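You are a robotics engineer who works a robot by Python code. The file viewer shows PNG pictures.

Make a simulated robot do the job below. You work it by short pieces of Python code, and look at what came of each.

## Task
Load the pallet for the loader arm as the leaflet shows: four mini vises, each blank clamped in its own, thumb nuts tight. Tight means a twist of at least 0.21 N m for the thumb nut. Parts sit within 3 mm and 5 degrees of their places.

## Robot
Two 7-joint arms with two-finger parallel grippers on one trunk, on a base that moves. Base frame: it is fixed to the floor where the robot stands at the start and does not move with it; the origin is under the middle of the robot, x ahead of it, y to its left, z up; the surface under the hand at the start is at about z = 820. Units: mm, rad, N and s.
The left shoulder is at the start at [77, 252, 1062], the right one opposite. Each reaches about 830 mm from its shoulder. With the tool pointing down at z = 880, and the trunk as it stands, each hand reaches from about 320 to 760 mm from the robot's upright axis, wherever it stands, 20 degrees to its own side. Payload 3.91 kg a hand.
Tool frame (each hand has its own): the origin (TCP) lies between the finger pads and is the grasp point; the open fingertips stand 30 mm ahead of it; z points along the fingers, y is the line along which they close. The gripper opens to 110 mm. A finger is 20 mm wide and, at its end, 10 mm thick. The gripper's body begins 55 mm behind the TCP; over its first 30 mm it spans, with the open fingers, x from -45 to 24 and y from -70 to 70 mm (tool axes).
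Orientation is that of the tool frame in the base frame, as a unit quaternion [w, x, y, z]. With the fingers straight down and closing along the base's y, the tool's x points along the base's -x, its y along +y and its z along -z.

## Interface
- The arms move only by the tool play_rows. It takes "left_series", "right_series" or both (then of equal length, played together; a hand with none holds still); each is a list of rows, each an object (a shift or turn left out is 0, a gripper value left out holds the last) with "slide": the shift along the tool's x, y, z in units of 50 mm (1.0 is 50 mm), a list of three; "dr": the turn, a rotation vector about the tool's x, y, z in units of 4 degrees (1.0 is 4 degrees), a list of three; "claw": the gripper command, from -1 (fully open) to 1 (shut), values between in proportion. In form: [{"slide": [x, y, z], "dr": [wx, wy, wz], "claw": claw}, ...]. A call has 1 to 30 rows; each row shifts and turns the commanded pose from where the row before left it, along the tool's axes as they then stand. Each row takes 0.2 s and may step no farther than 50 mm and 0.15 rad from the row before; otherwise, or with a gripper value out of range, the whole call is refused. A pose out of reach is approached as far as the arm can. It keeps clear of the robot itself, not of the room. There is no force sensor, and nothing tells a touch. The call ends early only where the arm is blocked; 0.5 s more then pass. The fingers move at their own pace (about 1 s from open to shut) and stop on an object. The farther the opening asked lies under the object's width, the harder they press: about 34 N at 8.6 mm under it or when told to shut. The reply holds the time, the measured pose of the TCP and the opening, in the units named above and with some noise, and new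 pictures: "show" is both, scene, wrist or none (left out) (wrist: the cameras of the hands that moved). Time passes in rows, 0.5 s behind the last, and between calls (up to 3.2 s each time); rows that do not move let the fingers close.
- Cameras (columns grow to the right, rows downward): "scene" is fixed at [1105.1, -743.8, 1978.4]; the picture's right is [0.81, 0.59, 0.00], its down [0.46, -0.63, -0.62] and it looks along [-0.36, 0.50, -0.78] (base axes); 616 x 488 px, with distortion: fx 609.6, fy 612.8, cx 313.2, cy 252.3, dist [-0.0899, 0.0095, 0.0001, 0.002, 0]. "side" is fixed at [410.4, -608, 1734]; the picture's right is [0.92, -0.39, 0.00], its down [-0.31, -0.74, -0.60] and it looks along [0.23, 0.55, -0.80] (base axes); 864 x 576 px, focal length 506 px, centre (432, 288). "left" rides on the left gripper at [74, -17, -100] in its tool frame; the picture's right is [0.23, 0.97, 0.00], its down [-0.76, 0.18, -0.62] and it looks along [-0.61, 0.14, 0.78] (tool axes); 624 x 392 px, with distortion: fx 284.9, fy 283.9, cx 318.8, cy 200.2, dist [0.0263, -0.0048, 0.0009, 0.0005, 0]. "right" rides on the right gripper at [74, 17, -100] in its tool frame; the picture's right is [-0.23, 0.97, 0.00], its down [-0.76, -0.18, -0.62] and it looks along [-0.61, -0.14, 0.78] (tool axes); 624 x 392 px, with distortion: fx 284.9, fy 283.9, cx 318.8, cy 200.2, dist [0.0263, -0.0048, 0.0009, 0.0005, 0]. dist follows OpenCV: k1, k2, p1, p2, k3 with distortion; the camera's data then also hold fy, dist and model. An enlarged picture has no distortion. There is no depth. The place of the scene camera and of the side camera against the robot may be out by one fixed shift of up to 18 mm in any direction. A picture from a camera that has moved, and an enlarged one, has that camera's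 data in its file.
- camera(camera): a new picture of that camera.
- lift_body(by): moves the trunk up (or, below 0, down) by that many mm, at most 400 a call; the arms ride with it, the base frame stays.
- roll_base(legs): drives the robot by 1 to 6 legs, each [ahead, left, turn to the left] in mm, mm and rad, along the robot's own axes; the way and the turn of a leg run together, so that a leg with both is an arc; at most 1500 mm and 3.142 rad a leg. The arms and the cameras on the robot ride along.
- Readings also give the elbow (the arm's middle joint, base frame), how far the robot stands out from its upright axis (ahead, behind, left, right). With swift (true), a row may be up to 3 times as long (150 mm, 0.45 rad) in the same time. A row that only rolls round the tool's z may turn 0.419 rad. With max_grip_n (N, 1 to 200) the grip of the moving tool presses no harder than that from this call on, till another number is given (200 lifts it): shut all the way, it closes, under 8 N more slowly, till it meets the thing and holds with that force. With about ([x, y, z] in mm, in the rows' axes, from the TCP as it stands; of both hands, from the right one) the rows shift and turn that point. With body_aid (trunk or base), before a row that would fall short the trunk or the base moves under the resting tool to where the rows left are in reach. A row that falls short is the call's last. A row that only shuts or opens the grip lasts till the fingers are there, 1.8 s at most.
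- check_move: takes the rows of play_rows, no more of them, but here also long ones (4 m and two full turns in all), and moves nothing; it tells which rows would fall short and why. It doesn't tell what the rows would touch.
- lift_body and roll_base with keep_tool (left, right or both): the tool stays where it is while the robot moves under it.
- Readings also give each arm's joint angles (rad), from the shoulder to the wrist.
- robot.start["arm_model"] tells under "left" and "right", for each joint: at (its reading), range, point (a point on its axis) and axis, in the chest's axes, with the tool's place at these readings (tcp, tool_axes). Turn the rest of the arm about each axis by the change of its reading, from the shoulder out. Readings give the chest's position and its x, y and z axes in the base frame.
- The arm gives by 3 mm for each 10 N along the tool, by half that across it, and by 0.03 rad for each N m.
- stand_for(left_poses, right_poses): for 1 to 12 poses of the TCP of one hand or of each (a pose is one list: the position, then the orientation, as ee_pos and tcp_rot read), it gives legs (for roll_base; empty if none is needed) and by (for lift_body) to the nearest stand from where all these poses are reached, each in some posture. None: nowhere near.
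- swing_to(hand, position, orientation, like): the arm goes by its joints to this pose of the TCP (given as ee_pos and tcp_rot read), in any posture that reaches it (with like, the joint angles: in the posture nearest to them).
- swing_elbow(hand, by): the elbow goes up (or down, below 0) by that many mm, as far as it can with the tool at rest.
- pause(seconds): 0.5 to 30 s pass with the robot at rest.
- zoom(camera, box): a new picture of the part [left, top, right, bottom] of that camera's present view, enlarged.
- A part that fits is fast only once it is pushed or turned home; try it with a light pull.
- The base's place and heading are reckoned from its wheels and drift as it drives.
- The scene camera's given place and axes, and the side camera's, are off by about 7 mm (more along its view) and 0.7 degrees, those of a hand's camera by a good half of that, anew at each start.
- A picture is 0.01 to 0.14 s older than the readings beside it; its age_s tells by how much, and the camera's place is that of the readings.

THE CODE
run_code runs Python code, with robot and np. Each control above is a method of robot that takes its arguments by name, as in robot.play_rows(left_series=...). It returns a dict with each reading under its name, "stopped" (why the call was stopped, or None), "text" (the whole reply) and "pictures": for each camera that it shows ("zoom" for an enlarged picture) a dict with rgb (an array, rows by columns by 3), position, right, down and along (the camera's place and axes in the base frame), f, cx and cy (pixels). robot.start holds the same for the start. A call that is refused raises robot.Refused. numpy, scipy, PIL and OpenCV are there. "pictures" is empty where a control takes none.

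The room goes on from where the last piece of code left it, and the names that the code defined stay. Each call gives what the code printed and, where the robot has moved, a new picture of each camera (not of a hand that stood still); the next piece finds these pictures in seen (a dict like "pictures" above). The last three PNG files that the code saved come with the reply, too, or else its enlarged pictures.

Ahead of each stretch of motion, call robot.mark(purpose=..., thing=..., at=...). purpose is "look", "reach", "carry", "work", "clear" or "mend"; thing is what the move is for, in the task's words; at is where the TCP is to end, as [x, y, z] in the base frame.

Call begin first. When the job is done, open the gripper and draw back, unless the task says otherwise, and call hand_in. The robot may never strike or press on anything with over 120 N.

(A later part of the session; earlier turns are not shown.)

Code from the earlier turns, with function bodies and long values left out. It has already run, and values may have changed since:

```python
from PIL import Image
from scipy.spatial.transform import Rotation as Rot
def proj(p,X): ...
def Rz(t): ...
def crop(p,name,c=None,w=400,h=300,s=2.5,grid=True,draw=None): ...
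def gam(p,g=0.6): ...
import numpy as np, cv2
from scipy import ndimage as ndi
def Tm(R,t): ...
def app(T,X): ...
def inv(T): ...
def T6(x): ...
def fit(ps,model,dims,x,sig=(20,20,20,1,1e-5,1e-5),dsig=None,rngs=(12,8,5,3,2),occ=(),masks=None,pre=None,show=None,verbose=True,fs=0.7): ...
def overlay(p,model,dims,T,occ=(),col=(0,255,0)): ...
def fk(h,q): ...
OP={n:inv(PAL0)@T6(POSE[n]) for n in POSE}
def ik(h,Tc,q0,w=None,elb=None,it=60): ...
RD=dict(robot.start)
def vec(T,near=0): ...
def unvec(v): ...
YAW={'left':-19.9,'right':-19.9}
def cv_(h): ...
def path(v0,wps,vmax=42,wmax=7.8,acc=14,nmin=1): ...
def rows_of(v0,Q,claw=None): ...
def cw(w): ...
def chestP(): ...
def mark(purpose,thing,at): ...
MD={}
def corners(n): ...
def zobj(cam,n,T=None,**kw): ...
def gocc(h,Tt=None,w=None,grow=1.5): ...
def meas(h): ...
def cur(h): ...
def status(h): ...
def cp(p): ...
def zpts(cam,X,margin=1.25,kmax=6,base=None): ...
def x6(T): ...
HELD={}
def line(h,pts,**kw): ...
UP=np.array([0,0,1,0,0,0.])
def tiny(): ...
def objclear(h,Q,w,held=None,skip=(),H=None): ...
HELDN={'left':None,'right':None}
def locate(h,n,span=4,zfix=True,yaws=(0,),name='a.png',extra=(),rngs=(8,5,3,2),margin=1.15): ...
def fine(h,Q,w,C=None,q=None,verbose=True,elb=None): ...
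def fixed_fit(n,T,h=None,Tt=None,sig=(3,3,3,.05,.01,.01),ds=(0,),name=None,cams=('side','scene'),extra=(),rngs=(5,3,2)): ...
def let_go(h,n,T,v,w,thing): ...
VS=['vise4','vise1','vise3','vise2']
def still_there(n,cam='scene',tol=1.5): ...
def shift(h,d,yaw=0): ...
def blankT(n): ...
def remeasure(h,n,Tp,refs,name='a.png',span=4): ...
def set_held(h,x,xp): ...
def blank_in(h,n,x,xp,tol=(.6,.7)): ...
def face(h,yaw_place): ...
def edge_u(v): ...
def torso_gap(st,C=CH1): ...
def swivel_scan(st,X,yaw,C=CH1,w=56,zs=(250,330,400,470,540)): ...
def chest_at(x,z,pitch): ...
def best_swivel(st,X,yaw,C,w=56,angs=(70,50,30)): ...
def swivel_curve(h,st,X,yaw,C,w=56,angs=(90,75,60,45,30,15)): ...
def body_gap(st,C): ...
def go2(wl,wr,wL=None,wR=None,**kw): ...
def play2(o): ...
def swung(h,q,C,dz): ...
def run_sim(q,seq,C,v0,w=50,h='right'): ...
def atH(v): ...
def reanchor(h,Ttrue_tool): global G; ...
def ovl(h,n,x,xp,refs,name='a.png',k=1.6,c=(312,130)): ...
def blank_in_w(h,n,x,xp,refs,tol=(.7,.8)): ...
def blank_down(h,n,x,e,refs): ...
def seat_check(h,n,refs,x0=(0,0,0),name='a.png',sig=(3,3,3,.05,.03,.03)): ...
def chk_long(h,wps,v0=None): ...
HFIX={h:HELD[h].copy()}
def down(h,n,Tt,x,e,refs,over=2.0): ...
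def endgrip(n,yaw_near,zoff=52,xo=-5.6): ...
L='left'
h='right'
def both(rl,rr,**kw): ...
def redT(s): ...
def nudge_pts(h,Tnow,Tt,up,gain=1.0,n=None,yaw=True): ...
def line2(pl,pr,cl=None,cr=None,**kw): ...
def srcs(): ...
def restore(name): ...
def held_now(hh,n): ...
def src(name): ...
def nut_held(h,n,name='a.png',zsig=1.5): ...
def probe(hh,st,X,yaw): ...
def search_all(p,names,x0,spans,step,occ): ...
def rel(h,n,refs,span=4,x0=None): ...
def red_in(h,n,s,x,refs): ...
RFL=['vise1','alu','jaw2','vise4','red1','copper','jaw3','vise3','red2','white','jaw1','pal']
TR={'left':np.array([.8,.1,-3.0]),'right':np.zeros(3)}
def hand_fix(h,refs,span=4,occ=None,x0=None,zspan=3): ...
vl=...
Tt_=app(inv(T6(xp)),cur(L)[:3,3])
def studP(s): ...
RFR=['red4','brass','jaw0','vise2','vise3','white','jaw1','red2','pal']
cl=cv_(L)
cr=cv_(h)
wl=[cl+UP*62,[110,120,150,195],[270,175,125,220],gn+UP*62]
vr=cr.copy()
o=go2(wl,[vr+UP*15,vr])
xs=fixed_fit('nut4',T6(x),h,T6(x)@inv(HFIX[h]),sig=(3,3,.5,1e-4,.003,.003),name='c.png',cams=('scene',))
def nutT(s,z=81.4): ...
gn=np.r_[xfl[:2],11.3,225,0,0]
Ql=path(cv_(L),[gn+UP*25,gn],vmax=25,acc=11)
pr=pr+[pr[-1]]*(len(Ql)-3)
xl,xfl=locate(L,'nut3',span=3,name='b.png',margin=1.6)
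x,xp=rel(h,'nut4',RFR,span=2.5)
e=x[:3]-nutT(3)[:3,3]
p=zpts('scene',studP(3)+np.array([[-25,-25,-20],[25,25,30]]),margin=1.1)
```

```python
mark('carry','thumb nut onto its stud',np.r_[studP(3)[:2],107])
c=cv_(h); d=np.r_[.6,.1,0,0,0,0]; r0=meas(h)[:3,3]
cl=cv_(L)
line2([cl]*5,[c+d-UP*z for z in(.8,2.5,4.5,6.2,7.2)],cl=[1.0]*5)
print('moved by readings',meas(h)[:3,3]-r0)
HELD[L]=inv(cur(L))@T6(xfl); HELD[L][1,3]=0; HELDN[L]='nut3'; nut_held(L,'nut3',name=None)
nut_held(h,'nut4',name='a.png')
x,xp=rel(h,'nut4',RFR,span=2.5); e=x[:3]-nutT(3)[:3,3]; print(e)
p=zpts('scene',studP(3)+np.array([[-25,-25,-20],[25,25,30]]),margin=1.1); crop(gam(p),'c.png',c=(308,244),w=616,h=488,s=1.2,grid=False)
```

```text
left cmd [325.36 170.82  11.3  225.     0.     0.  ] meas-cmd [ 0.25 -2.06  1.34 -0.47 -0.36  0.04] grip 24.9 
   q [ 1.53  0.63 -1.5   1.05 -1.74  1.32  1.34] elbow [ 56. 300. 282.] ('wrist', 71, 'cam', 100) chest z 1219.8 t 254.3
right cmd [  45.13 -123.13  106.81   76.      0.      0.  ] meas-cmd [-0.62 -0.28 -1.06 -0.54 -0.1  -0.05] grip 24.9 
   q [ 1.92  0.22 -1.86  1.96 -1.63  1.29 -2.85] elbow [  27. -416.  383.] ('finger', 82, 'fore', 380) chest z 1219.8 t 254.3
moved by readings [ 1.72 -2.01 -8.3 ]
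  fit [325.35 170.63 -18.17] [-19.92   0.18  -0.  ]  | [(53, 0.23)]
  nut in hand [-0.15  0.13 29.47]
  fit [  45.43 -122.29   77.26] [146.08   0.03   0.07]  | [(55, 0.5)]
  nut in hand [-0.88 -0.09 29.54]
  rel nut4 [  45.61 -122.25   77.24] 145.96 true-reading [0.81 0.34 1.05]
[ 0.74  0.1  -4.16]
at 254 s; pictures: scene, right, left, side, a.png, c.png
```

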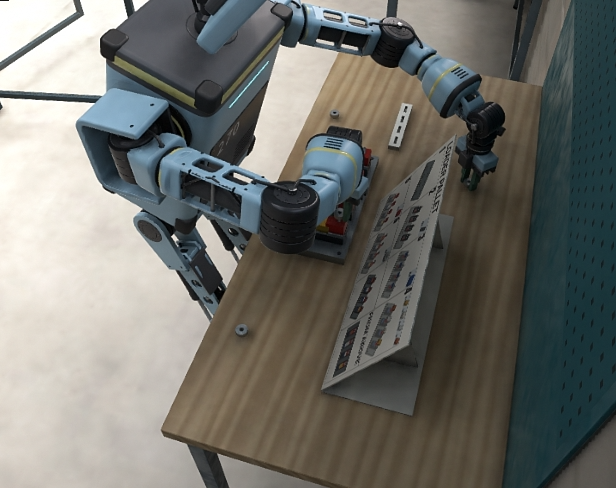

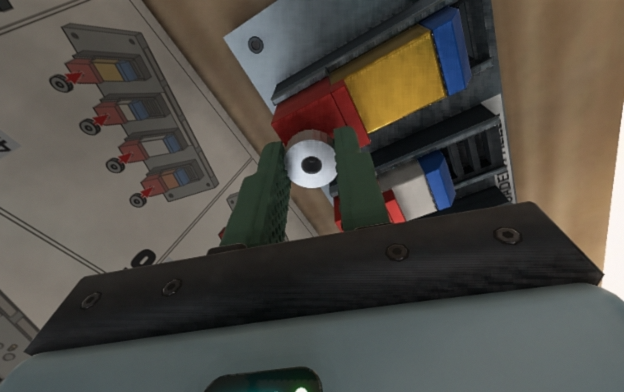

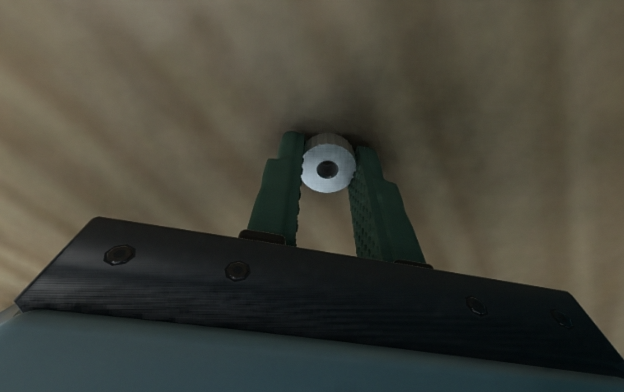

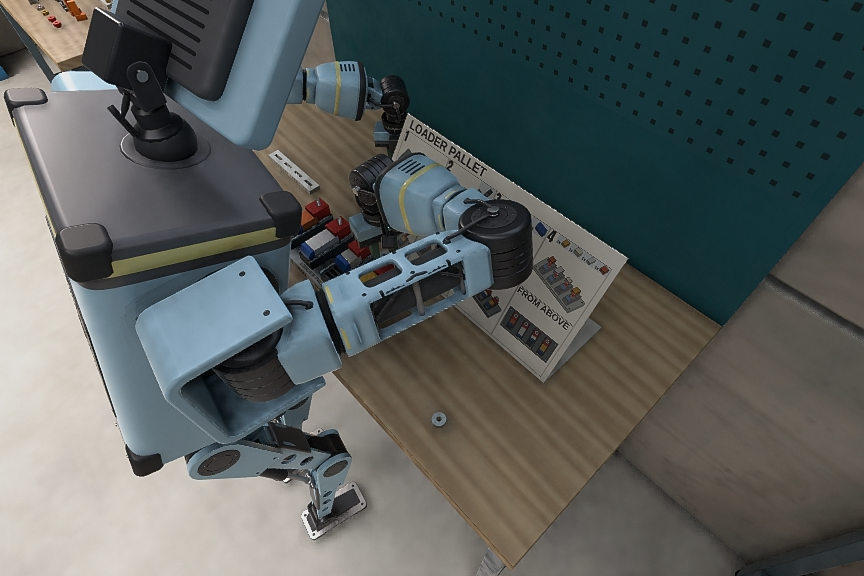

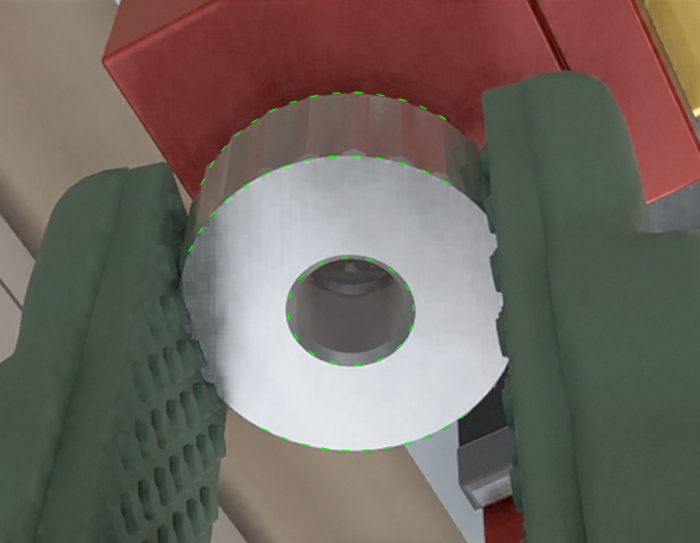

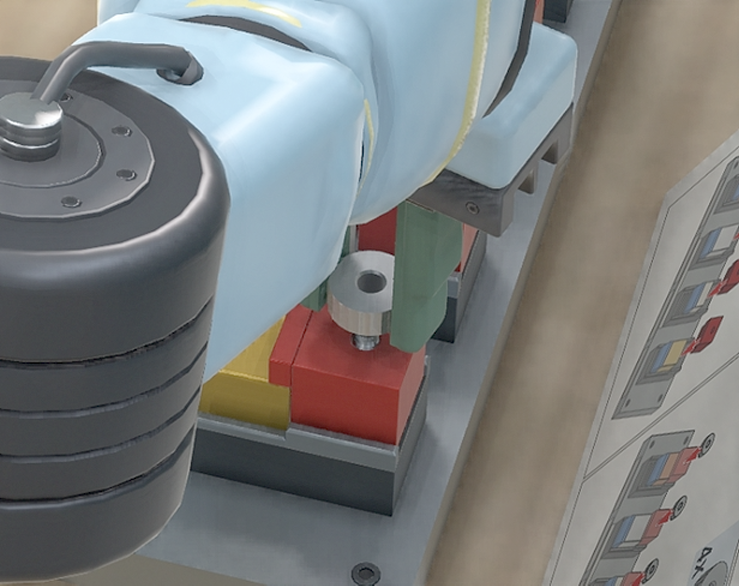

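```python
c=cv_(h); d=np.r_[-.3,0,0,0,0,0]; r0=meas(h)[:3,3]
line(h,[c+d-UP*z for z in(1.5,3,4.2)])
print('moved by readings',meas(h)[:3,3]-r0)
nut_held(h,'nut4',name='a.png')
x,xp=rel(h,'nut4',RFR,span=2.5); e=x[:3]-nutT(3)[:3,3]; print(e)
def nut_fixed(n,s,z0,cams=('scene',),name='c.png',hh=None):
    T=nutT(s,z0); occ=[] if hh is None else gocc(hh,T@inv(HELD[hh]),grow=1)
    qs=[cp(zobj(c_,n,T,margin=1.6)) for c_ in cams]
    xx,_=fit(qs,*MD[n],x6(T),sig=(.3,.3,5,1e-5,.003,.003),rngs=(8,5,3,2),occ=occ)
    if name:
        ts=[]
        for q_ in qs:
            uv=proj(q_,app(T6(xx),corners(n))); ts.append(crop(gam(q_),None,c=(uv.min(0)+uv.max(0))/2,w=160,h=160,s=3.5,grid=False,draw=overlay(q_,*MD[n],T6(xx),occ))[0])
        Image.fromarray(np.hstack(ts)).save(name)
    return xx
xs=nut_fixed('nut4',3,x[2],hh=h)
```

```text
right cmd [  44.83 -123.13  102.61   76.      0.      0.  ] meas-cmd [-0.67  0.8  -0.46 -0.54  0.    0.  ] grip 24.9 
   q [ 1.92  0.22 -1.87  1.95 -1.64  1.29 -2.85] elbow [  26. -416.  379.] ('finger', 80, 'fore', 380) chest z 1219.8 t 255.2
moved by readings [-0.35  1.08 -3.6 ]
  fit [  45.14 -122.3    73.09] [146.08   0.08   0.1 ]  | [(55, 0.52)]
  nut in hand [-0.88 -0.11 29.51]
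  rel nut4 [  45.38 -122.19   73.03] 146.04 true-reading [ 0.93 -0.67  0.4 ]
[ 0.51  0.15 -8.37]
  fit [  44.88 -122.34   72.75] [ 0. -0.  0.]  | [(49, 0.13)]
at 255 s; pictures: scene, right, side, a.png, c.png
```

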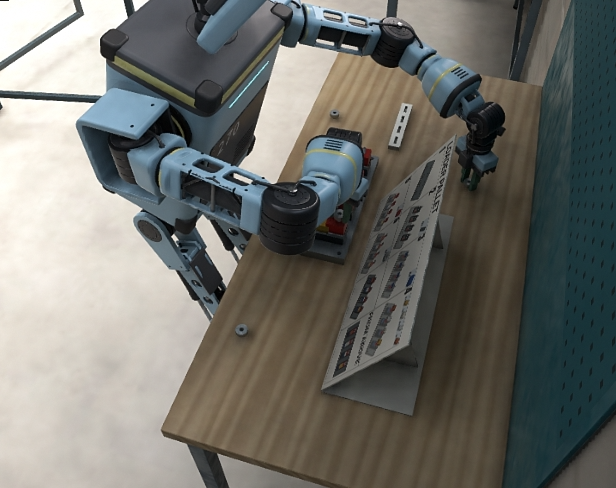

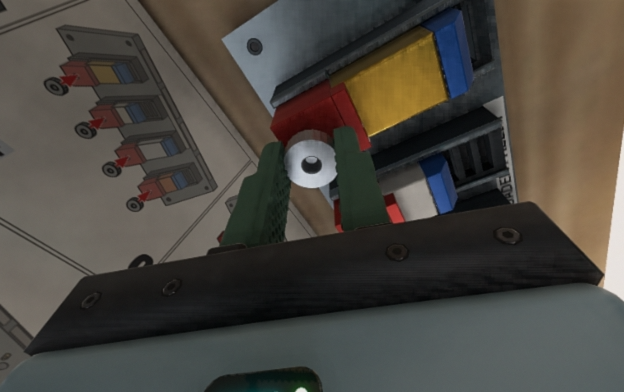

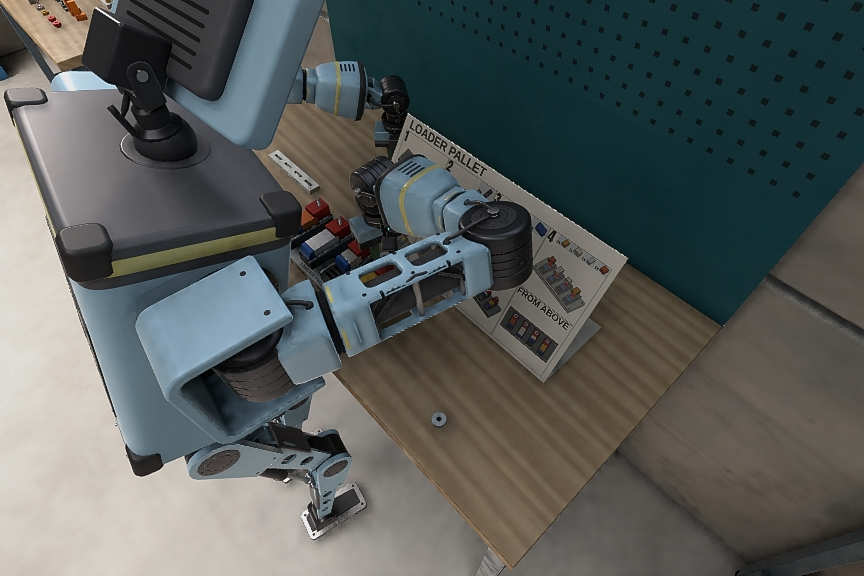

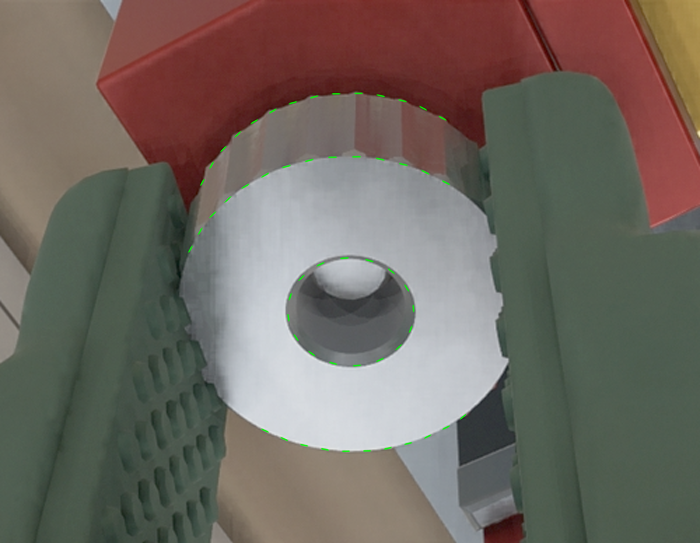

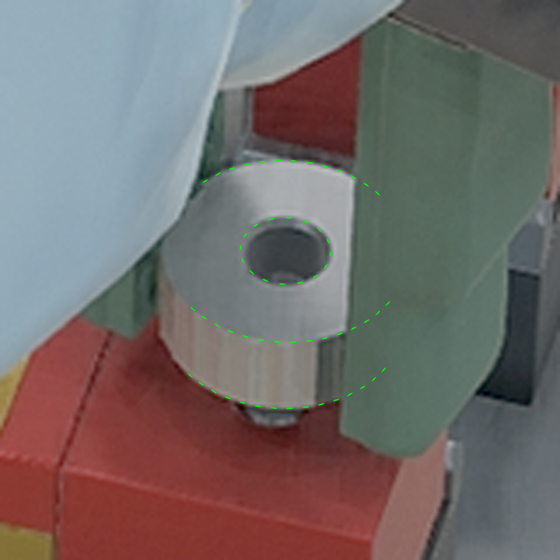

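```python
c=cv_(h); d=np.r_[-.2,0,0,0,0,0]; r0=meas(h)[:3,3]
line(h,[c+d-UP*z for z in(1.5,3,4.2)])
print('moved by readings',meas(h)[:3,3]-r0)
nut_held(h,'nut4',name='a.png')
x,xp=rel(h,'nut4',RFR,span=2.5); e=x[:3]-nutT(3)[:3,3]; print(e)
xs=nut_fixed('nut4',3,x[2],hh=h)
```

```text
right cmd [  44.63 -123.13   98.41   76.      0.      0.  ] meas-cmd [ 0.21  0.03  3.84 -0.54 -0.05  0.1 ] grip 24.9 
   q [ 1.91  0.21 -1.87  1.95 -1.64  1.29 -2.85] elbow [  28. -417.  381.] ('finger', 79, 'fore', 378) chest z 1221.1 t 256.0
moved by readings [ 0.68 -0.78  0.1 ]
  fit [  44.95 -122.32   68.87] [146.08   0.07   0.08]  | [(55, 0.56)]
  nut in hand [-0.86 -0.12 29.53]
  rel nut4 [  45.36 -122.87   72.01] 145.95 true-reading [ 0.22 -0.56 -0.69]
[ 0.5  -0.53 -9.39]
  fit [  44.82 -122.36   70.93] [ 0.   -0.01 -0.  ]  | [(53, 0.22)]
at 256 s; pictures: scene, side, a.png, c.png
```

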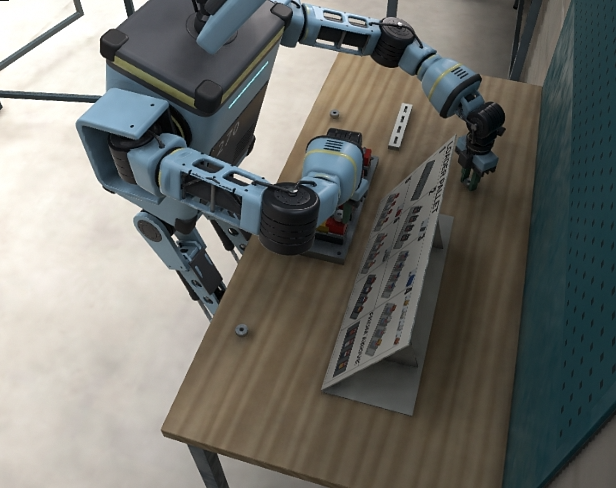

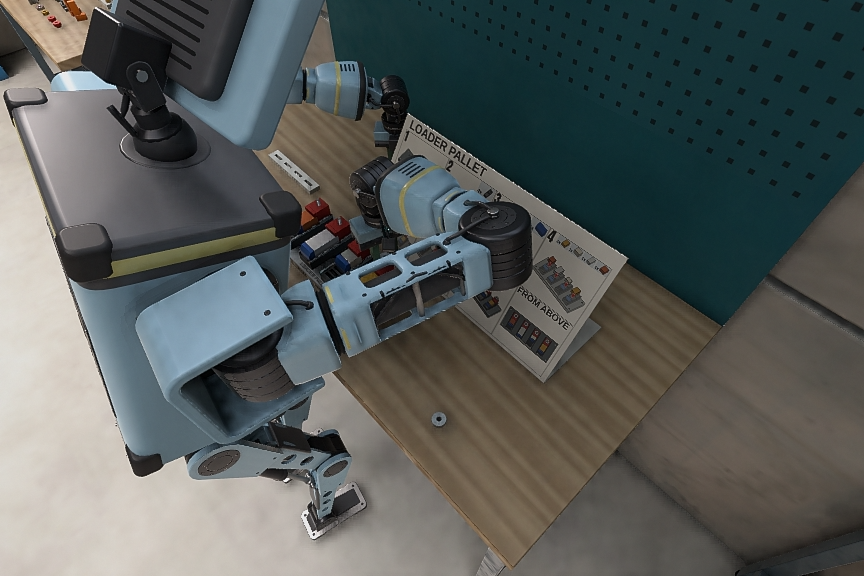

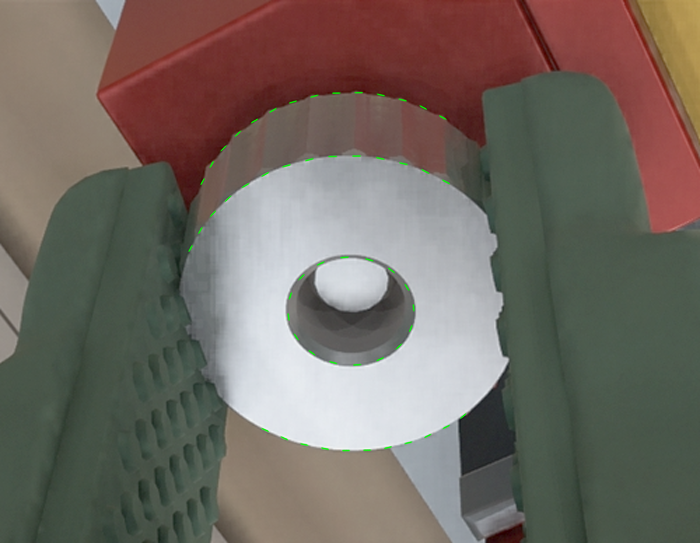

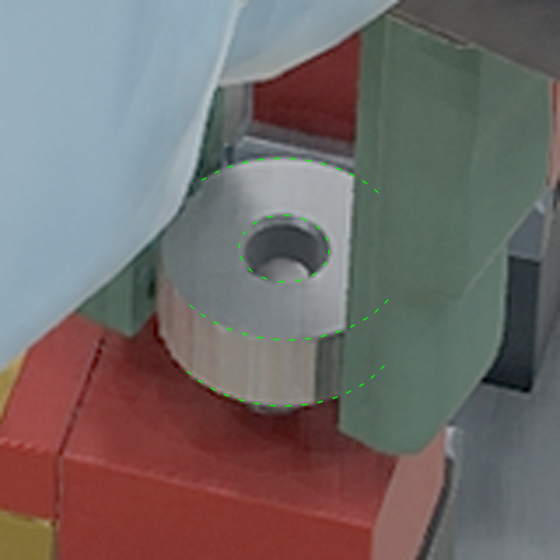

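```python
def screw_pts(h,ang,dz,off=None,n=None):
    "tool vecs that turn by ang (deg, below 0 is clockwise from above) round the point off of the tool, sinking by dz"
    c=cv_(h); off=np.zeros(3) if off is None else np.r_[off[:2],0]; P0=app(unvec(c),off)
    n=n or int(np.ceil(abs(ang)/23.8+.5)); w=np.ones(n); w[0]=.5 if n>2 else 1; f=np.cumsum(w)/w.sum(); out=[]
    for t in f:
        v=c.copy(); v[3]+=ang*t; v[:3]+=P0-app(unvec(v),off); v[2]-=dz*t; out.append(v)
    return out
def stud_depth(h,name=None):
    "height of the stud's top over the nut's top face, from where its disc shows in the nut's hole"
    n=HELDN[h]; T=cur(h)@HELD[h]; q_=cp(zpts(h,app(T,[[-8,-8,11],[8,8,11],[8,-8,11],[-8,8,11]]),margin=1.2)); return q_,T
shift(L,meas(L)[:3,3]+TR[L]-cur(L)[:3,3])
cl=cv_(L); vl=cl.copy(); vl[3]=262; vl[:3]+=nutT(0)[:3,3]+[0,0,10]-(unvec(vl)@HELD[L])[:3,3]
wl=[cl+UP*50,[250,178,140,235],[95,135,160,256],vl+UP*18,vl]
pr=screw_pts(h,-326,1.0,HELD[h][:3,3]); Ql=path(cl,wl,nmin=len(pr)); print(len(pr),len(Ql))
pr=pr+[pr[-1]]*(len(Ql)-len(pr))
objclear(L,Ql,25,held='nut3'); out,q=fine(L,Ql,25); out,q=fine(h,pr,25); objclear(h,pr,25)
rl=rows_of(cl,Ql); rr=rows_of(cv_(h),np.array(pr)); print(rr[1]); print(robot.check_move(left_series=rl,right_series=rr)['text'])
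tiny()
```

```text
15 15
 gaps [(11.0, 'vise4'), (27.0, 'red1'), (40.0, 'copper'), (43.9, 'jaw3')] leaflet 73
 leaflet: hand [ 91.  92.  93.  88.  83.  82.  79.  74.  75.  84.  94. 107. 116. 112. 108.] 
          arm [ 86.  84.  84.  86.  92. 107. 120. 134. 141. 148. 161. 172. 180. 175. 171.] 
 wall 100.0 err 0.0 q [ 1.58  1.09 -1.49  2.4  -1.8   1.55  2.87] elbow [-25. 424. 325.]
 leaflet: hand [74. 77. 84. 91. 82. 76. 74. 75. 73. 72. 66. 73. 80. 75. 73.] 
          arm [137. 138. 138. 137. 135. 132. 131. 130. 129. 129. 128. 128. 129. 129. 129.] 
 wall 343.0 err 0.0 q [ 1.18  0.18 -1.16  1.95 -2.16  2.01  2.59] elbow [ -37. -398.  173.]
 gaps [(7.5, 'red4'), (8.6, 'vise2'), (20.5, 'brass'), (31.6, 'red2')] leaflet 80
{'slide': [-0.002194082063681719, 0.006417052239459337, 0.0013793103448276156], 'dr': [0.0, 0.0, 5.620689655172414]}
every row is in reach
at 256 s; pictures: scene, side, z.png
```

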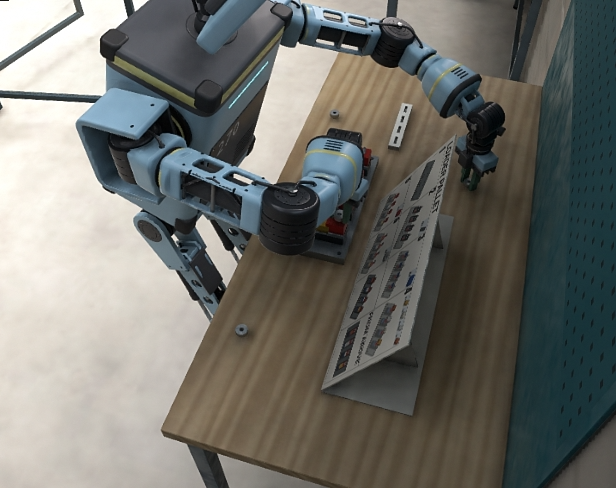

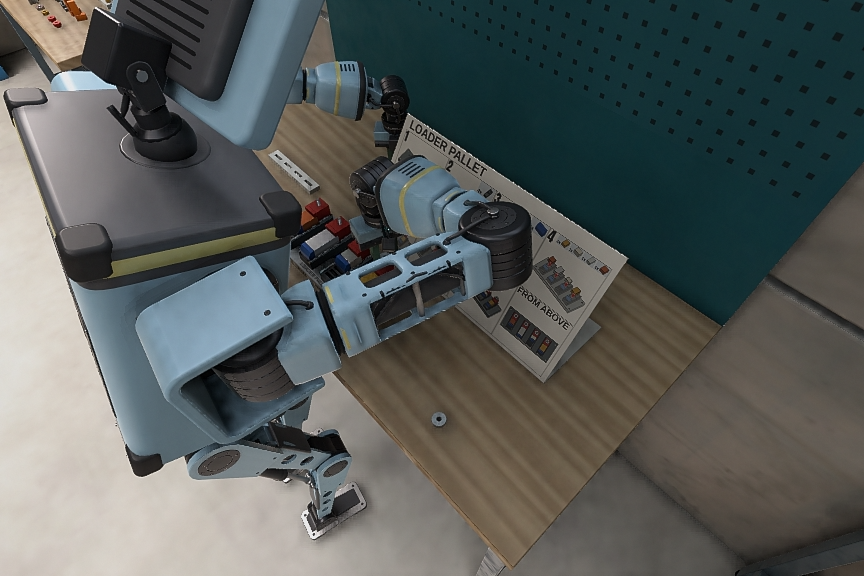

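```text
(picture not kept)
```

```python
src('ik')
def roll_sim(h,q,v0,ang,n=30):
    C=chestP(); el=[]
    for t in np.linspace(0,1,n+1)[1:]:
        v=v0.copy(); v[3]+=ang*t; q,e=ik(h,inv(C)@unvec(v),q,it=15); el.append(app(C,fk(h,q)[1][3])[2])
    return q,np.array(el)[[4,9,14,19,24,29]].round()
q0=np.array(RD['right_joint angles']); v0=vec(meas(h),76)
for dz in(0,15,30,45,60):
    q1=swung(h,q0,chestP(),dz) if dz else q0; print(dz,round(app(chestP(),fk(h,q1)[1][3])[2]),*roll_sim(h,q1,v0,-326))
for dz in(-30,0,30,60):
    q1=swung(L,q,chestP(),0) if False else None
out,qL=fine(L,Ql,25,verbose=False)
for dz in(-30,0,30,60):
    q1=swung(L,qL,chestP(),dz) if dz else qL; print('left',dz,round(app(chestP(),fk(L,q1)[1][3])[2]),*roll_sim(L,q1,Ql[-1]-UP*20,-326))
```

```text
0 379 [ 1.2   0.18 -1.16  1.95 -2.14  2.01  2.61] [348. 254. 204. 179. 177. 177.]
15 394 [ 1.2   0.18 -1.16  1.95 -2.14  2.01  2.61] [391. 387. 374. 240. 177. 177.]
30 409 [ 2.1   0.14 -2.05  1.95 -1.51  1.07  2.84] [409. 409. 409. 408. 408. 437.]
45 424 [ 2.33 -0.02 -2.28  1.95 -1.29  0.78  2.78] [428. 432. 438. 445. 456. 505.]
60 439 [ 2.47 -0.15 -2.41  1.95 -1.07  0.59  2.65] [447. 457. 469. 485. 507. 540.]
left -30 295 [ 2.42  0.81 -2.55  2.38 -1.71  0.92 -2.69] [296. 304. 312. 323. 385. 480.]
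left 0 325 [ 2.43  0.79 -2.57  2.38 -1.71  0.91 -2.69] [324. 331. 341. 406. 453. 484.]
left 30 355 [ 2.43  0.79 -2.57  2.38 -1.71  0.91 -2.69] [356. 400. 424. 443. 480. 484.]
left 60 385 [ 2.43  0.79 -2.57  2.38 -1.71  0.91 -2.69] [396. 411. 429. 453. 480. 484.]
at 256 s; pictures: none, as the robot has not moved
```

```python
def jac(h,q):
    T,pt,ax=fk(h,q); J=np.zeros((6,7))
    for i in range(7):
        dq=np.zeros(7); dq[i]=1e-5; T2=fk(h,q+dq)[0]; J[:3,i]=(T2[:3,3]-T[:3,3])/1e-5; J[3:,i]=200*Rot.from_matrix(T2[:3,:3]@T[:3,:3].T).as_rotvec()/1e-5
    return T,J
def roll_exact(h,q,ang,n=60):
    C=chestP(); q=q.copy(); T0=fk(h,q)[0]; el=[]
    for t in np.linspace(0,1,n+1)[1:]:
        Tt=T0@Tm(Rz(np.radians(-ang*t)),[0,0,0])
        for k in range(2):
            T,J=jac(h,q); q+=np.linalg.pinv(J)@np.r_[Tt[:3,3]-T[:3,3],200*Rot.from_matrix(Tt[:3,:3]@T[:3,:3].T).as_rotvec()]
        el.append(app(C,fk(h,q)[1][3])[2])
    return q,np.array(el)[9::10].round()
for dz in(-30,0,15,30,45):
    q1=swung(h,q0,chestP(),dz) if dz else q0; print(dz,round(app(chestP(),fk(h,q1)[1][3])[2]),*roll_exact(h,q1,-326))
for dz in(-30,0,30):
    q1=swung(L,qL,chestP(),dz) if dz else qL; print('left',dz,round(app(chestP(),fk(L,q1)[1][3])[2]),*roll_exact(L,q1,-326))
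```

```text
-30 349 [ 1.42  0.24 -1.38  1.95 -1.96  1.8   2.73] [337. 322. 305. 285. 262. 235.]
0 379 [ 1.69  0.26 -1.65  1.95 -1.78  1.52  2.81] [372. 364. 355. 343. 330. 314.]
15 394 [ 1.84  0.23 -1.8   1.95 -1.69  1.37  2.83] [390. 386. 380. 374. 366. 357.]
30 409 [ 1.99  0.19 -1.95  1.95 -1.59  1.2   2.85] [409. 408. 407. 406. 405. 404.]
45 424 [ 2.17  0.1  -2.13  1.95 -1.45  0.99  2.83] [427. 431. 436. 442. 449. 459.]
left -30 295 [ 1.64  1.09 -1.56  2.4  -1.79  1.52 -2.82] [302. 309. 316. 322. 328. 334.]
left 0 325 [ 1.81  1.09 -1.75  2.4  -1.76  1.43 -2.8 ] [331. 336. 342. 348. 353. 359.]
left 30 355 [ 2.    1.06 -1.97  2.4  -1.74  1.33 -2.78] [360. 366. 371. 376. 382. 388.]
at 256 s; pictures: none, as the robot has not moved
```

```python
def hole_pic(h,name=None):
    T=cur(h)@HELD[h]; q_=cp(zpts(h,app(T,[[-14,-14,11],[14,14,11],[14,-14,11],[-14,14,11]]),margin=1.0)); return q_,T
P0=hole_pic(h)
mark('work','thumb nut on the brass vise',cv_(h))
try:
    both(rl,rr)
    YAW[L]=Ql[-1][3]; YAW[h]=pr[-1][3]; status(L); status(h)
except robot.Refused as ex: print('refused',ex)
```

```text
left cmd [ 45.38 123.77 120.87 262.     0.     0.  ] meas-cmd [-2.99  2.33  1.58 -0.29 -0.35 -0.08] grip 24.9 
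   q [ 1.61  1.11 -1.52  2.41 -1.79  1.53  2.86] elbow [-27. 428. 333.] ('finger', 116, 'wrist', 383) chest z 1220.8 t 259.5
right cmd [  45.13 -123.17   97.41 -250.      0.      0.  ] meas-cmd [-0.25 -0.38  3.34 -0.57 -0.08 -0.08] grip 24.9 
   q [ 1.68  0.26 -1.64  1.95 -1.79  1.53  2.81] elbow [  17. -429.  312.] ('finger', 79, 'wrist', 381) chest z 1220.8 t 259.5
at 259 s; pictures: scene, right, left, side, 1572_zoom.png
```

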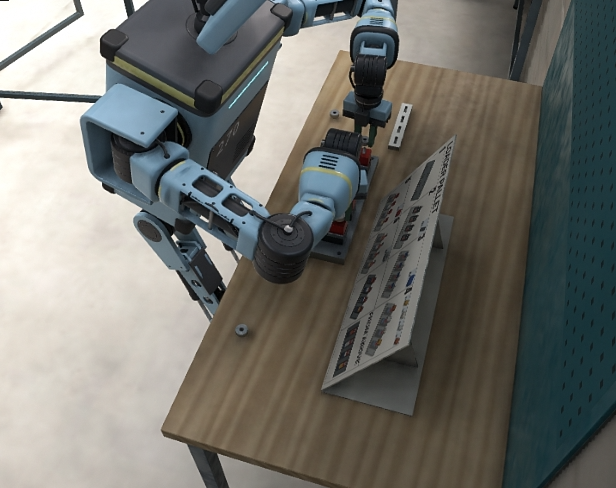

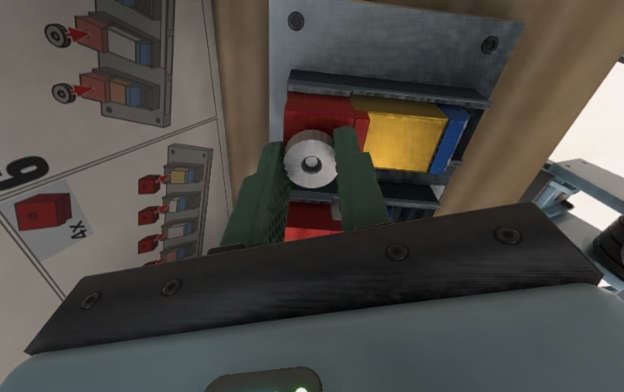

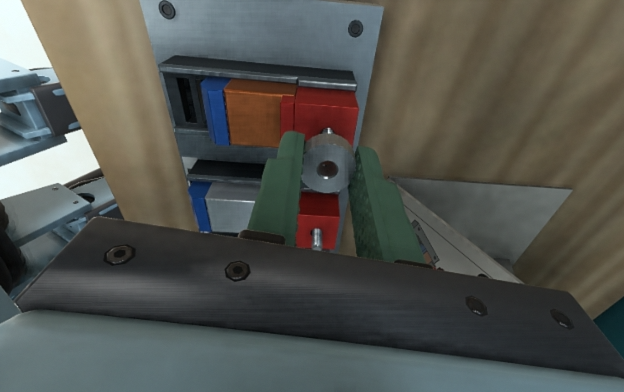

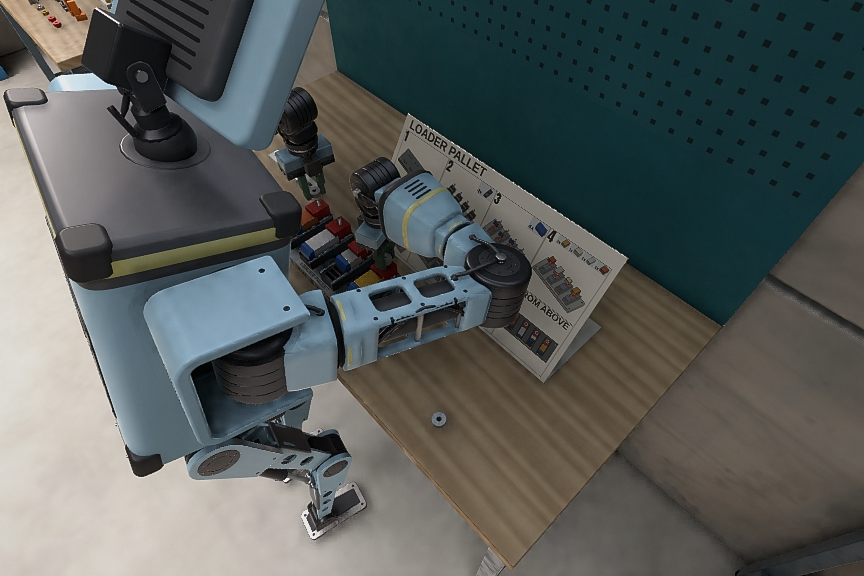

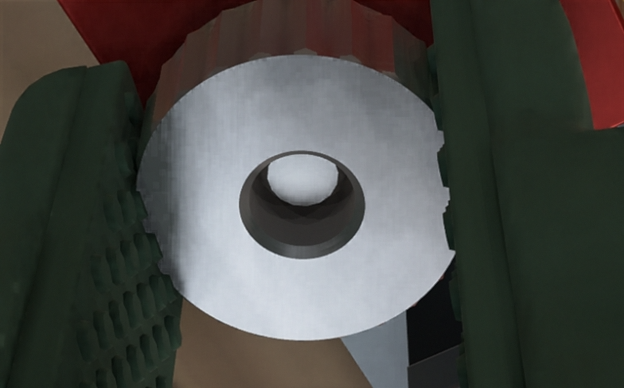

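```python
def gauge(q_,T,r=3.0,draw=None,zr=(1.5,16)):
    "height of the stud's top over the knurl's bottom; lower arc of its disc against the darker bore"
    im=ndi.gaussian_filter(np.asarray(q_['rgb'],float).mean(2),1.0); cam=app(inv(T),q_['position']); a0=np.arctan2(cam[1],cam[0])+np.pi
    an=a0+np.radians(np.linspace(-55,55,23)); zs=np.arange(zr[0],zr[1],.05); S=[]
    def smp(rr,z):
        uv=proj(q_,app(T,np.c_[rr*np.cos(an),rr*np.sin(an),np.full(len(an),z)])); return ndi.map_coordinates(im,[uv[:,1],uv[:,0]],order=1,mode='nearest')
    for z in zs: S.append(np.median(smp(r-.2,z)-smp(r+.2,z)))
    S=np.array(S); z=zs[S.argmax()]
    if draw:
        aa=np.linspace(0,6.283,40); uv=proj(q_,app(T,np.c_[r*np.cos(aa),r*np.sin(aa),np.full(40,z)])); c_=proj(q_,app(T,[0,0,9]))
        return z,S.max(),crop(gam(q_),None,c=c_,w=330,h=330,s=1.3,grid=False,draw=[(uv[i],uv[i+1],(0,255,0)) for i in range(0,39,2)])[0]
    return z,S.max()
z0,s0,i0=gauge(*P0,draw=1)
nut_held(h,'nut4',name=None); P1=hole_pic(h); z1,s1,i1=gauge(*P1,draw=1); print(z0,s0,z1,s1,'nut z',76.9-z0,76.9-z1)
Image.fromarray(np.hstack([i0,i1])).save('a.png')
x,xp=rel(h,'nut4',RFR,span=2.5); print(x[:3]-nutT(3)[:3,3])
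RFL=['red1','copper','jaw3','vise4','red3','alu','vise1','jaw2','pal']
nut_held(L,'nut3',name=None); xl,xpl=rel(L,'nut3',RFL,span=3); print(xl[:3]-nutT(0)[:3,3]); ovl(L,'nut3',xl,xpl,RFL,name='b.png',k=2.2)
```

```text
fit [  44.93 -122.32   67.95] [-179.92    0.06    0.1 ]  | [(55, 0.39)]
  nut in hand [-0.86 -0.1  29.46]
5.950000000000004 77.72650860608665 7.100000000000005 66.39230654918919 nut z 70.95 69.8
  rel nut4 [  44.64 -123.18   70.64] 179.75 true-reading [-0.05 -0.46 -0.64]
[ -0.22  -0.83 -10.76]
  fit [ 45.51 123.55  91.4 ] [17.08  0.19 -0.01]  | [(53, 0.45)]
  nut in hand [-0.2   0.15 29.46]
  rel nut3 [ 44.42 126.58  91.53] 16.58 true-reading [ 1.97  0.71 -1.45]
[-1.07  2.97 10.13]
at 259 s; pictures: a.png, b.png
```

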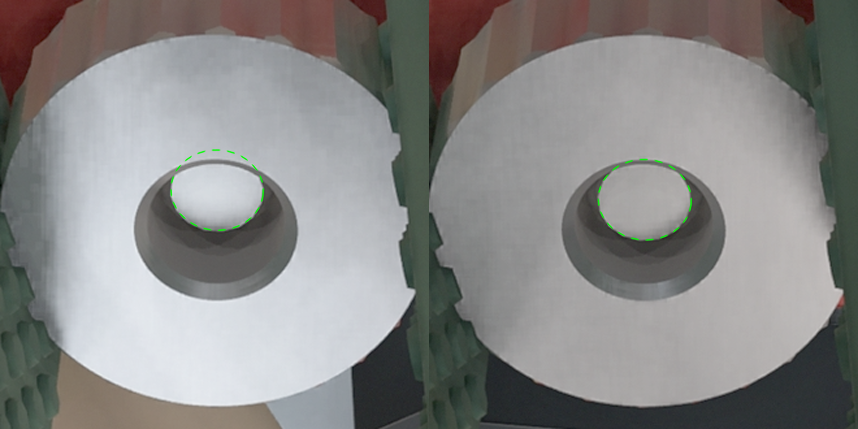

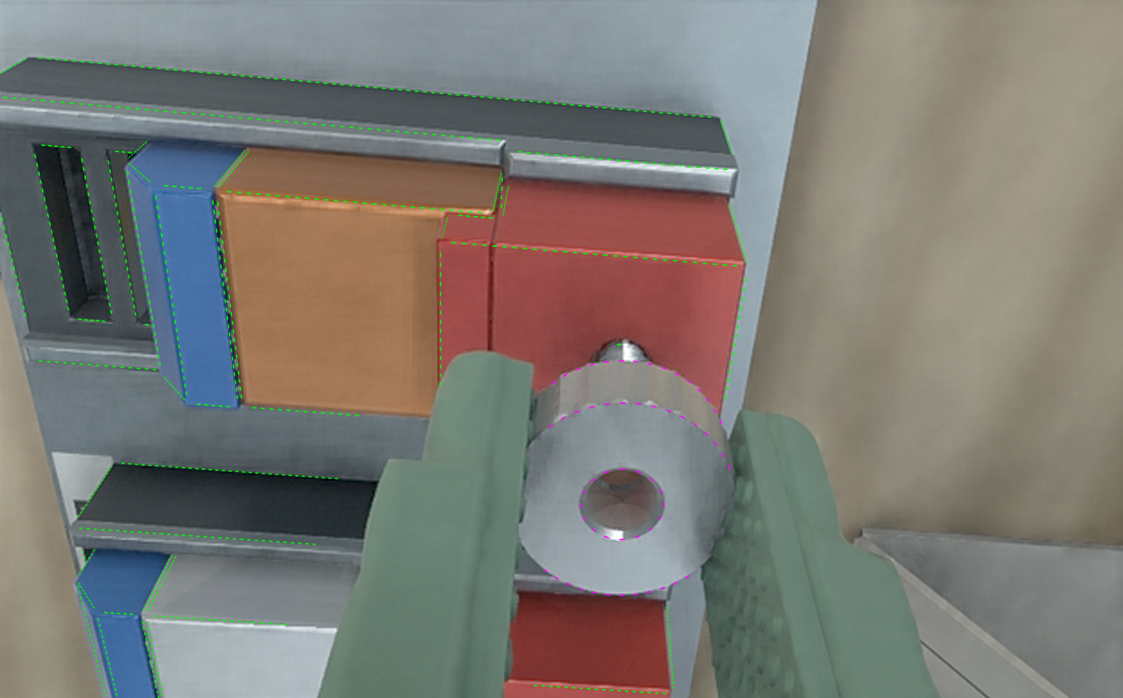

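```python
NZ={h:76.9-z1}
c=cv_(h); tgt=np.r_[studP(3)[:2]+[-.2,-.2],NZ[h]+30+.3,76,0,0]; print(c,tgt)
c1=c.copy(); c1[2]=tgt[2]-.6
n=14; pr=[c1]+[c1+(tgt-c1)*(i+1)/n for i in range(n)]
pl=nudge_pts(L,T6(xl),nutT(0),3.0,n=3,yaw=False); pl=[cv_(L)]*(len(pr)-4)+pl+[pl[-1]]
rr=rows_of(c,np.array(pr)); rr=[rr[0],{'claw':cw(38)}]+rr[1:]; rl=rows_of(cv_(L),np.array(pl)); rl=[{'slide':[0,0,0]}]+rl
print(rl[0],rr[1],len(rl),len(rr))
both(rl,rr); YAW[h]=76; status(h); status(L)
OP['nut4']=nutT(3,NZ[h])
x,xf=locate(h,'nut4',span=3,name='a.png',margin=1.6); print('nut in the open hand',(inv(cur(h))@T6(xf))[:3,3])
xl,xpl=rel(L,'nut3',RFL,span=2.5); el=xl[:3]-nutT(0)[:3,3]; print(el)
xs=nut_fixed('nut3',0,xl[2],cams=('scene','side'),hh=L)
```

```text
[  45.13 -123.17   97.41 -250.      0.      0.  ] [  44.66 -122.54  100.1    76.      0.      0.  ]
{'slide': [0, 0, 0]} {'claw': 0.3090909090909091} 16 16
right cmd [  44.66 -122.54  100.1    76.      0.      0.  ] meas-cmd [-0.    1.32 -0.36 -0.06 -0.05  0.1 ] grip 38.1 
   q [ 1.92  0.21 -1.88  1.95 -1.64  1.28 -2.85] elbow [  27. -419.  379.] ('finger', 72, 'fore', 378) chest z 1220.7 t 263.3
left cmd [ 45.37 123.83 113.86 262.     0.     0.  ] meas-cmd [ 0.05 -0.84  2.58 -0.29 -0.35 -0.08] grip 24.9 
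   q [ 1.6   1.09 -1.53  2.4  -1.81  1.52  2.86] elbow [-26. 425. 326.] ('finger', 110, 'wrist', 381) chest z 1220.7 t 263.3
  fit [  45.3  -123.38   71.58] [ 0.   -0.01  0.  ]  | [(103, 0.27)]
  locate nut4 z fixed [ 0.87 -0.39  0.  ] 0.0  z free [ 0.43 -1.04  1.78]
nut in the open hand [ 0.66 -0.82 28.52]
  rel nut3 [ 46.52 123.51  84.74] 16.59 true-reading [ 1.05  0.75 -2.24]
[ 1.03 -0.1   3.34]
  fit [ 45.92 123.53  84.79] [0.   0.   0.02]  | [(47, 0.21), (57, 0.24)]
at 263 s; pictures: scene, right, left, side, a.png, c.png
```

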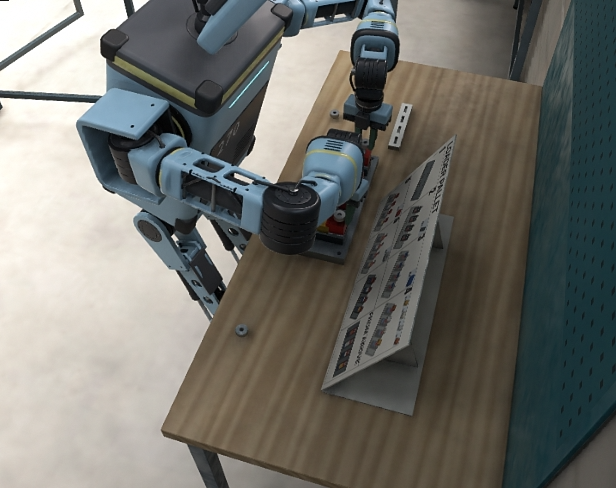

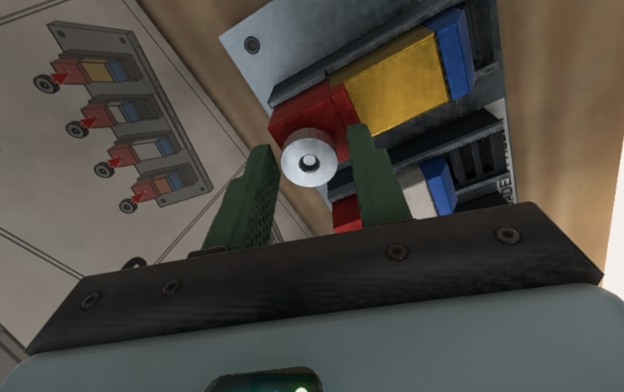

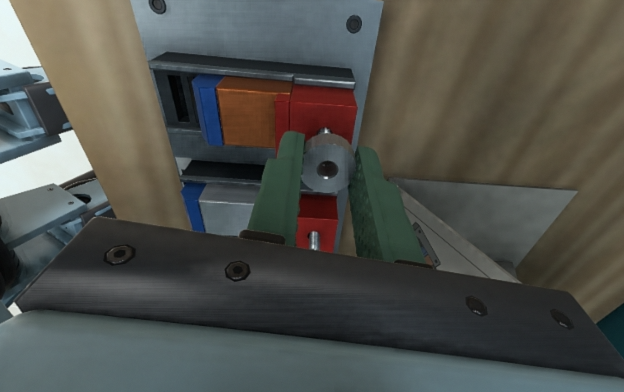

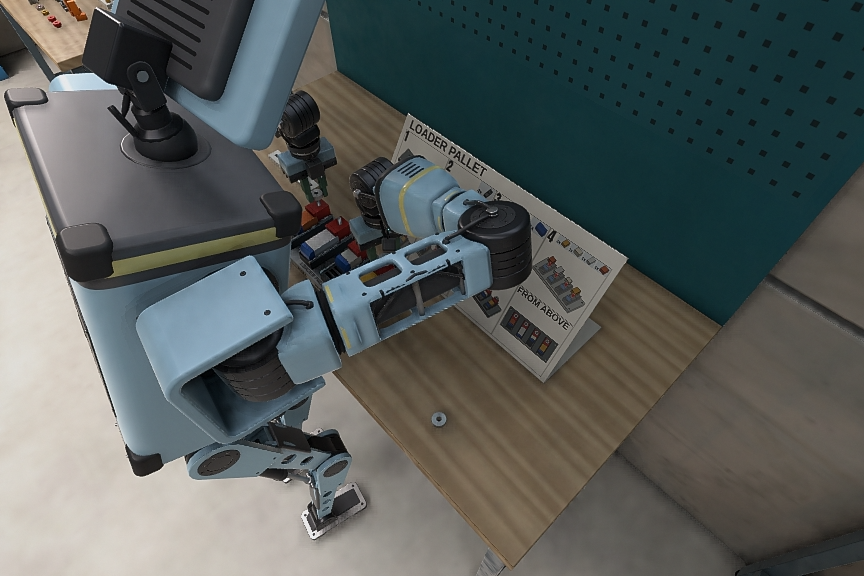

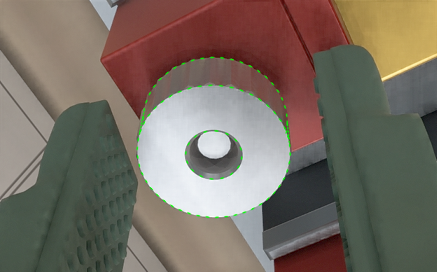

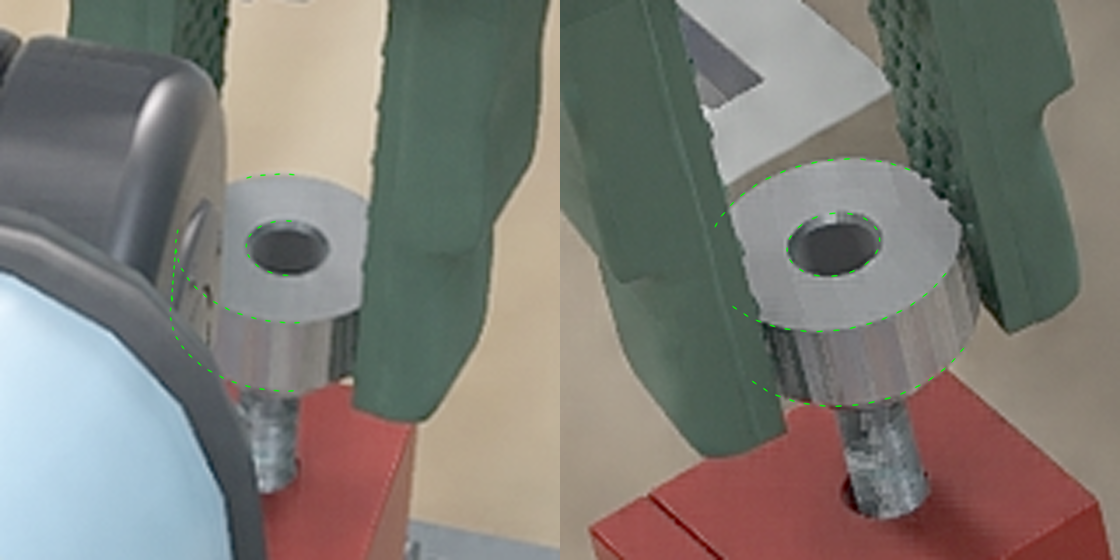

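```python
mark('carry','thumb nut onto its stud',np.r_[studP(0)[:2],100])
c=cv_(h); d=np.r_[(cur(h)[:3,:3]@np.array([.2,-.6,0]))[:2],0,0,0,0]
cl=cv_(L); dl=np.r_[-.5,.1,0,0,0,0]
line2([cl+dl-UP*z for z in(.8,2.8,5.2,7.2,8.3)],[c+d]*5,cr=[None,None,1.0,1.0,1.0])
HELD[h]=inv(cur(h))@nutT(3,NZ[h]+.4); nut_held(h,'nut4',name=None)
nut_held(L,'nut3',name=None); xl,xpl=rel(L,'nut3',RFL,span=2.5); el=xl[:3]-nutT(0)[:3,3]; print(el)
assert el[2]<-3
cl=cv_(L); dl=np.r_[-el[:2]*.4,0,0,0,0]; dz=xl[2]-71.3+2.0
line(L,[cl+dl-UP*z*dz for z in(.25,.55,.82,1)])
nut_held(L,'nut3',name=None); xl,xpl=rel(L,'nut3',RFL,span=2.5); print(xl[:3]-nutT(0)[:3,3])
zl,s_,il=gauge(*hole_pic(L),draw=1); zr,s2,ir=gauge(*hole_pic(h),draw=1); print('gauges',zl,s_,zr,s2); Image.fromarray(np.hstack([il,ir])).save('a.png')
```

```text
left cmd [ 44.87 123.93 105.56 262.     0.     0.  ] meas-cmd [ 0.22 -1.25  1.48 -0.29 -0.35 -0.08] grip 24.9 
   q [ 1.58  1.09 -1.54  2.4  -1.83  1.51  2.86] elbow [-25. 426. 322.] ('finger', 107, 'wrist', 381) chest z 1220.7 t 264.5
right cmd [  45.2  -122.88  100.1    76.      0.      0.  ] meas-cmd [ 0.03  1.45 -1.06 -0.3   0.1   0.05] grip 26.4 
   q [ 1.92  0.21 -1.88  1.95 -1.64  1.28 -2.85] elbow [  27. -419.  379.] ('finger', 77, 'fore', 377) chest z 1220.7 t 264.5
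  fit [  45.34 -123.11   71.58] [ 0.   -0.05 -0.15]  | [(59, 0.24)]
  nut in hand [ 0.18 -0.19 28.52]
  fit [ 44.95 123.76  76.15] [17.08  0.22 -0.02]  | [(52, 0.28)]
  nut in hand [-0.16  0.1  29.42]
  rel nut3 [ 45.89 123.02  76.47] 16.59 true-reading [ 0.79  0.52 -1.16]
[ 0.4  -0.58 -4.93]
left cmd [ 44.7  124.16  98.4  262.     0.     0.  ] meas-cmd [ 0.03 -1.88  3.45 -0.29 -0.26 -0.02] grip 24.9 
   q [ 1.57  1.09 -1.55  2.39 -1.85  1.5   2.86] elbow [-21. 423. 318.] ('finger', 104, 'wrist', 381) chest z 1220.7 t 265.5
  fit [ 44.75 124.03  69.04] [17.08  0.19 -0.01]  | [(52, 0.38)]
  nut in hand [-0.13  0.07 29.36]
  rel nut3 [ 45.6  123.74  70.78] 16.56 true-reading [ 0.88  1.61 -1.71]
[  0.11   0.13 -10.62]
gauges 5.950000000000004 47.44410021104957 7.150000000000005 121.62257965728604
at 266 s; pictures: scene, right, left, side, a.png
```

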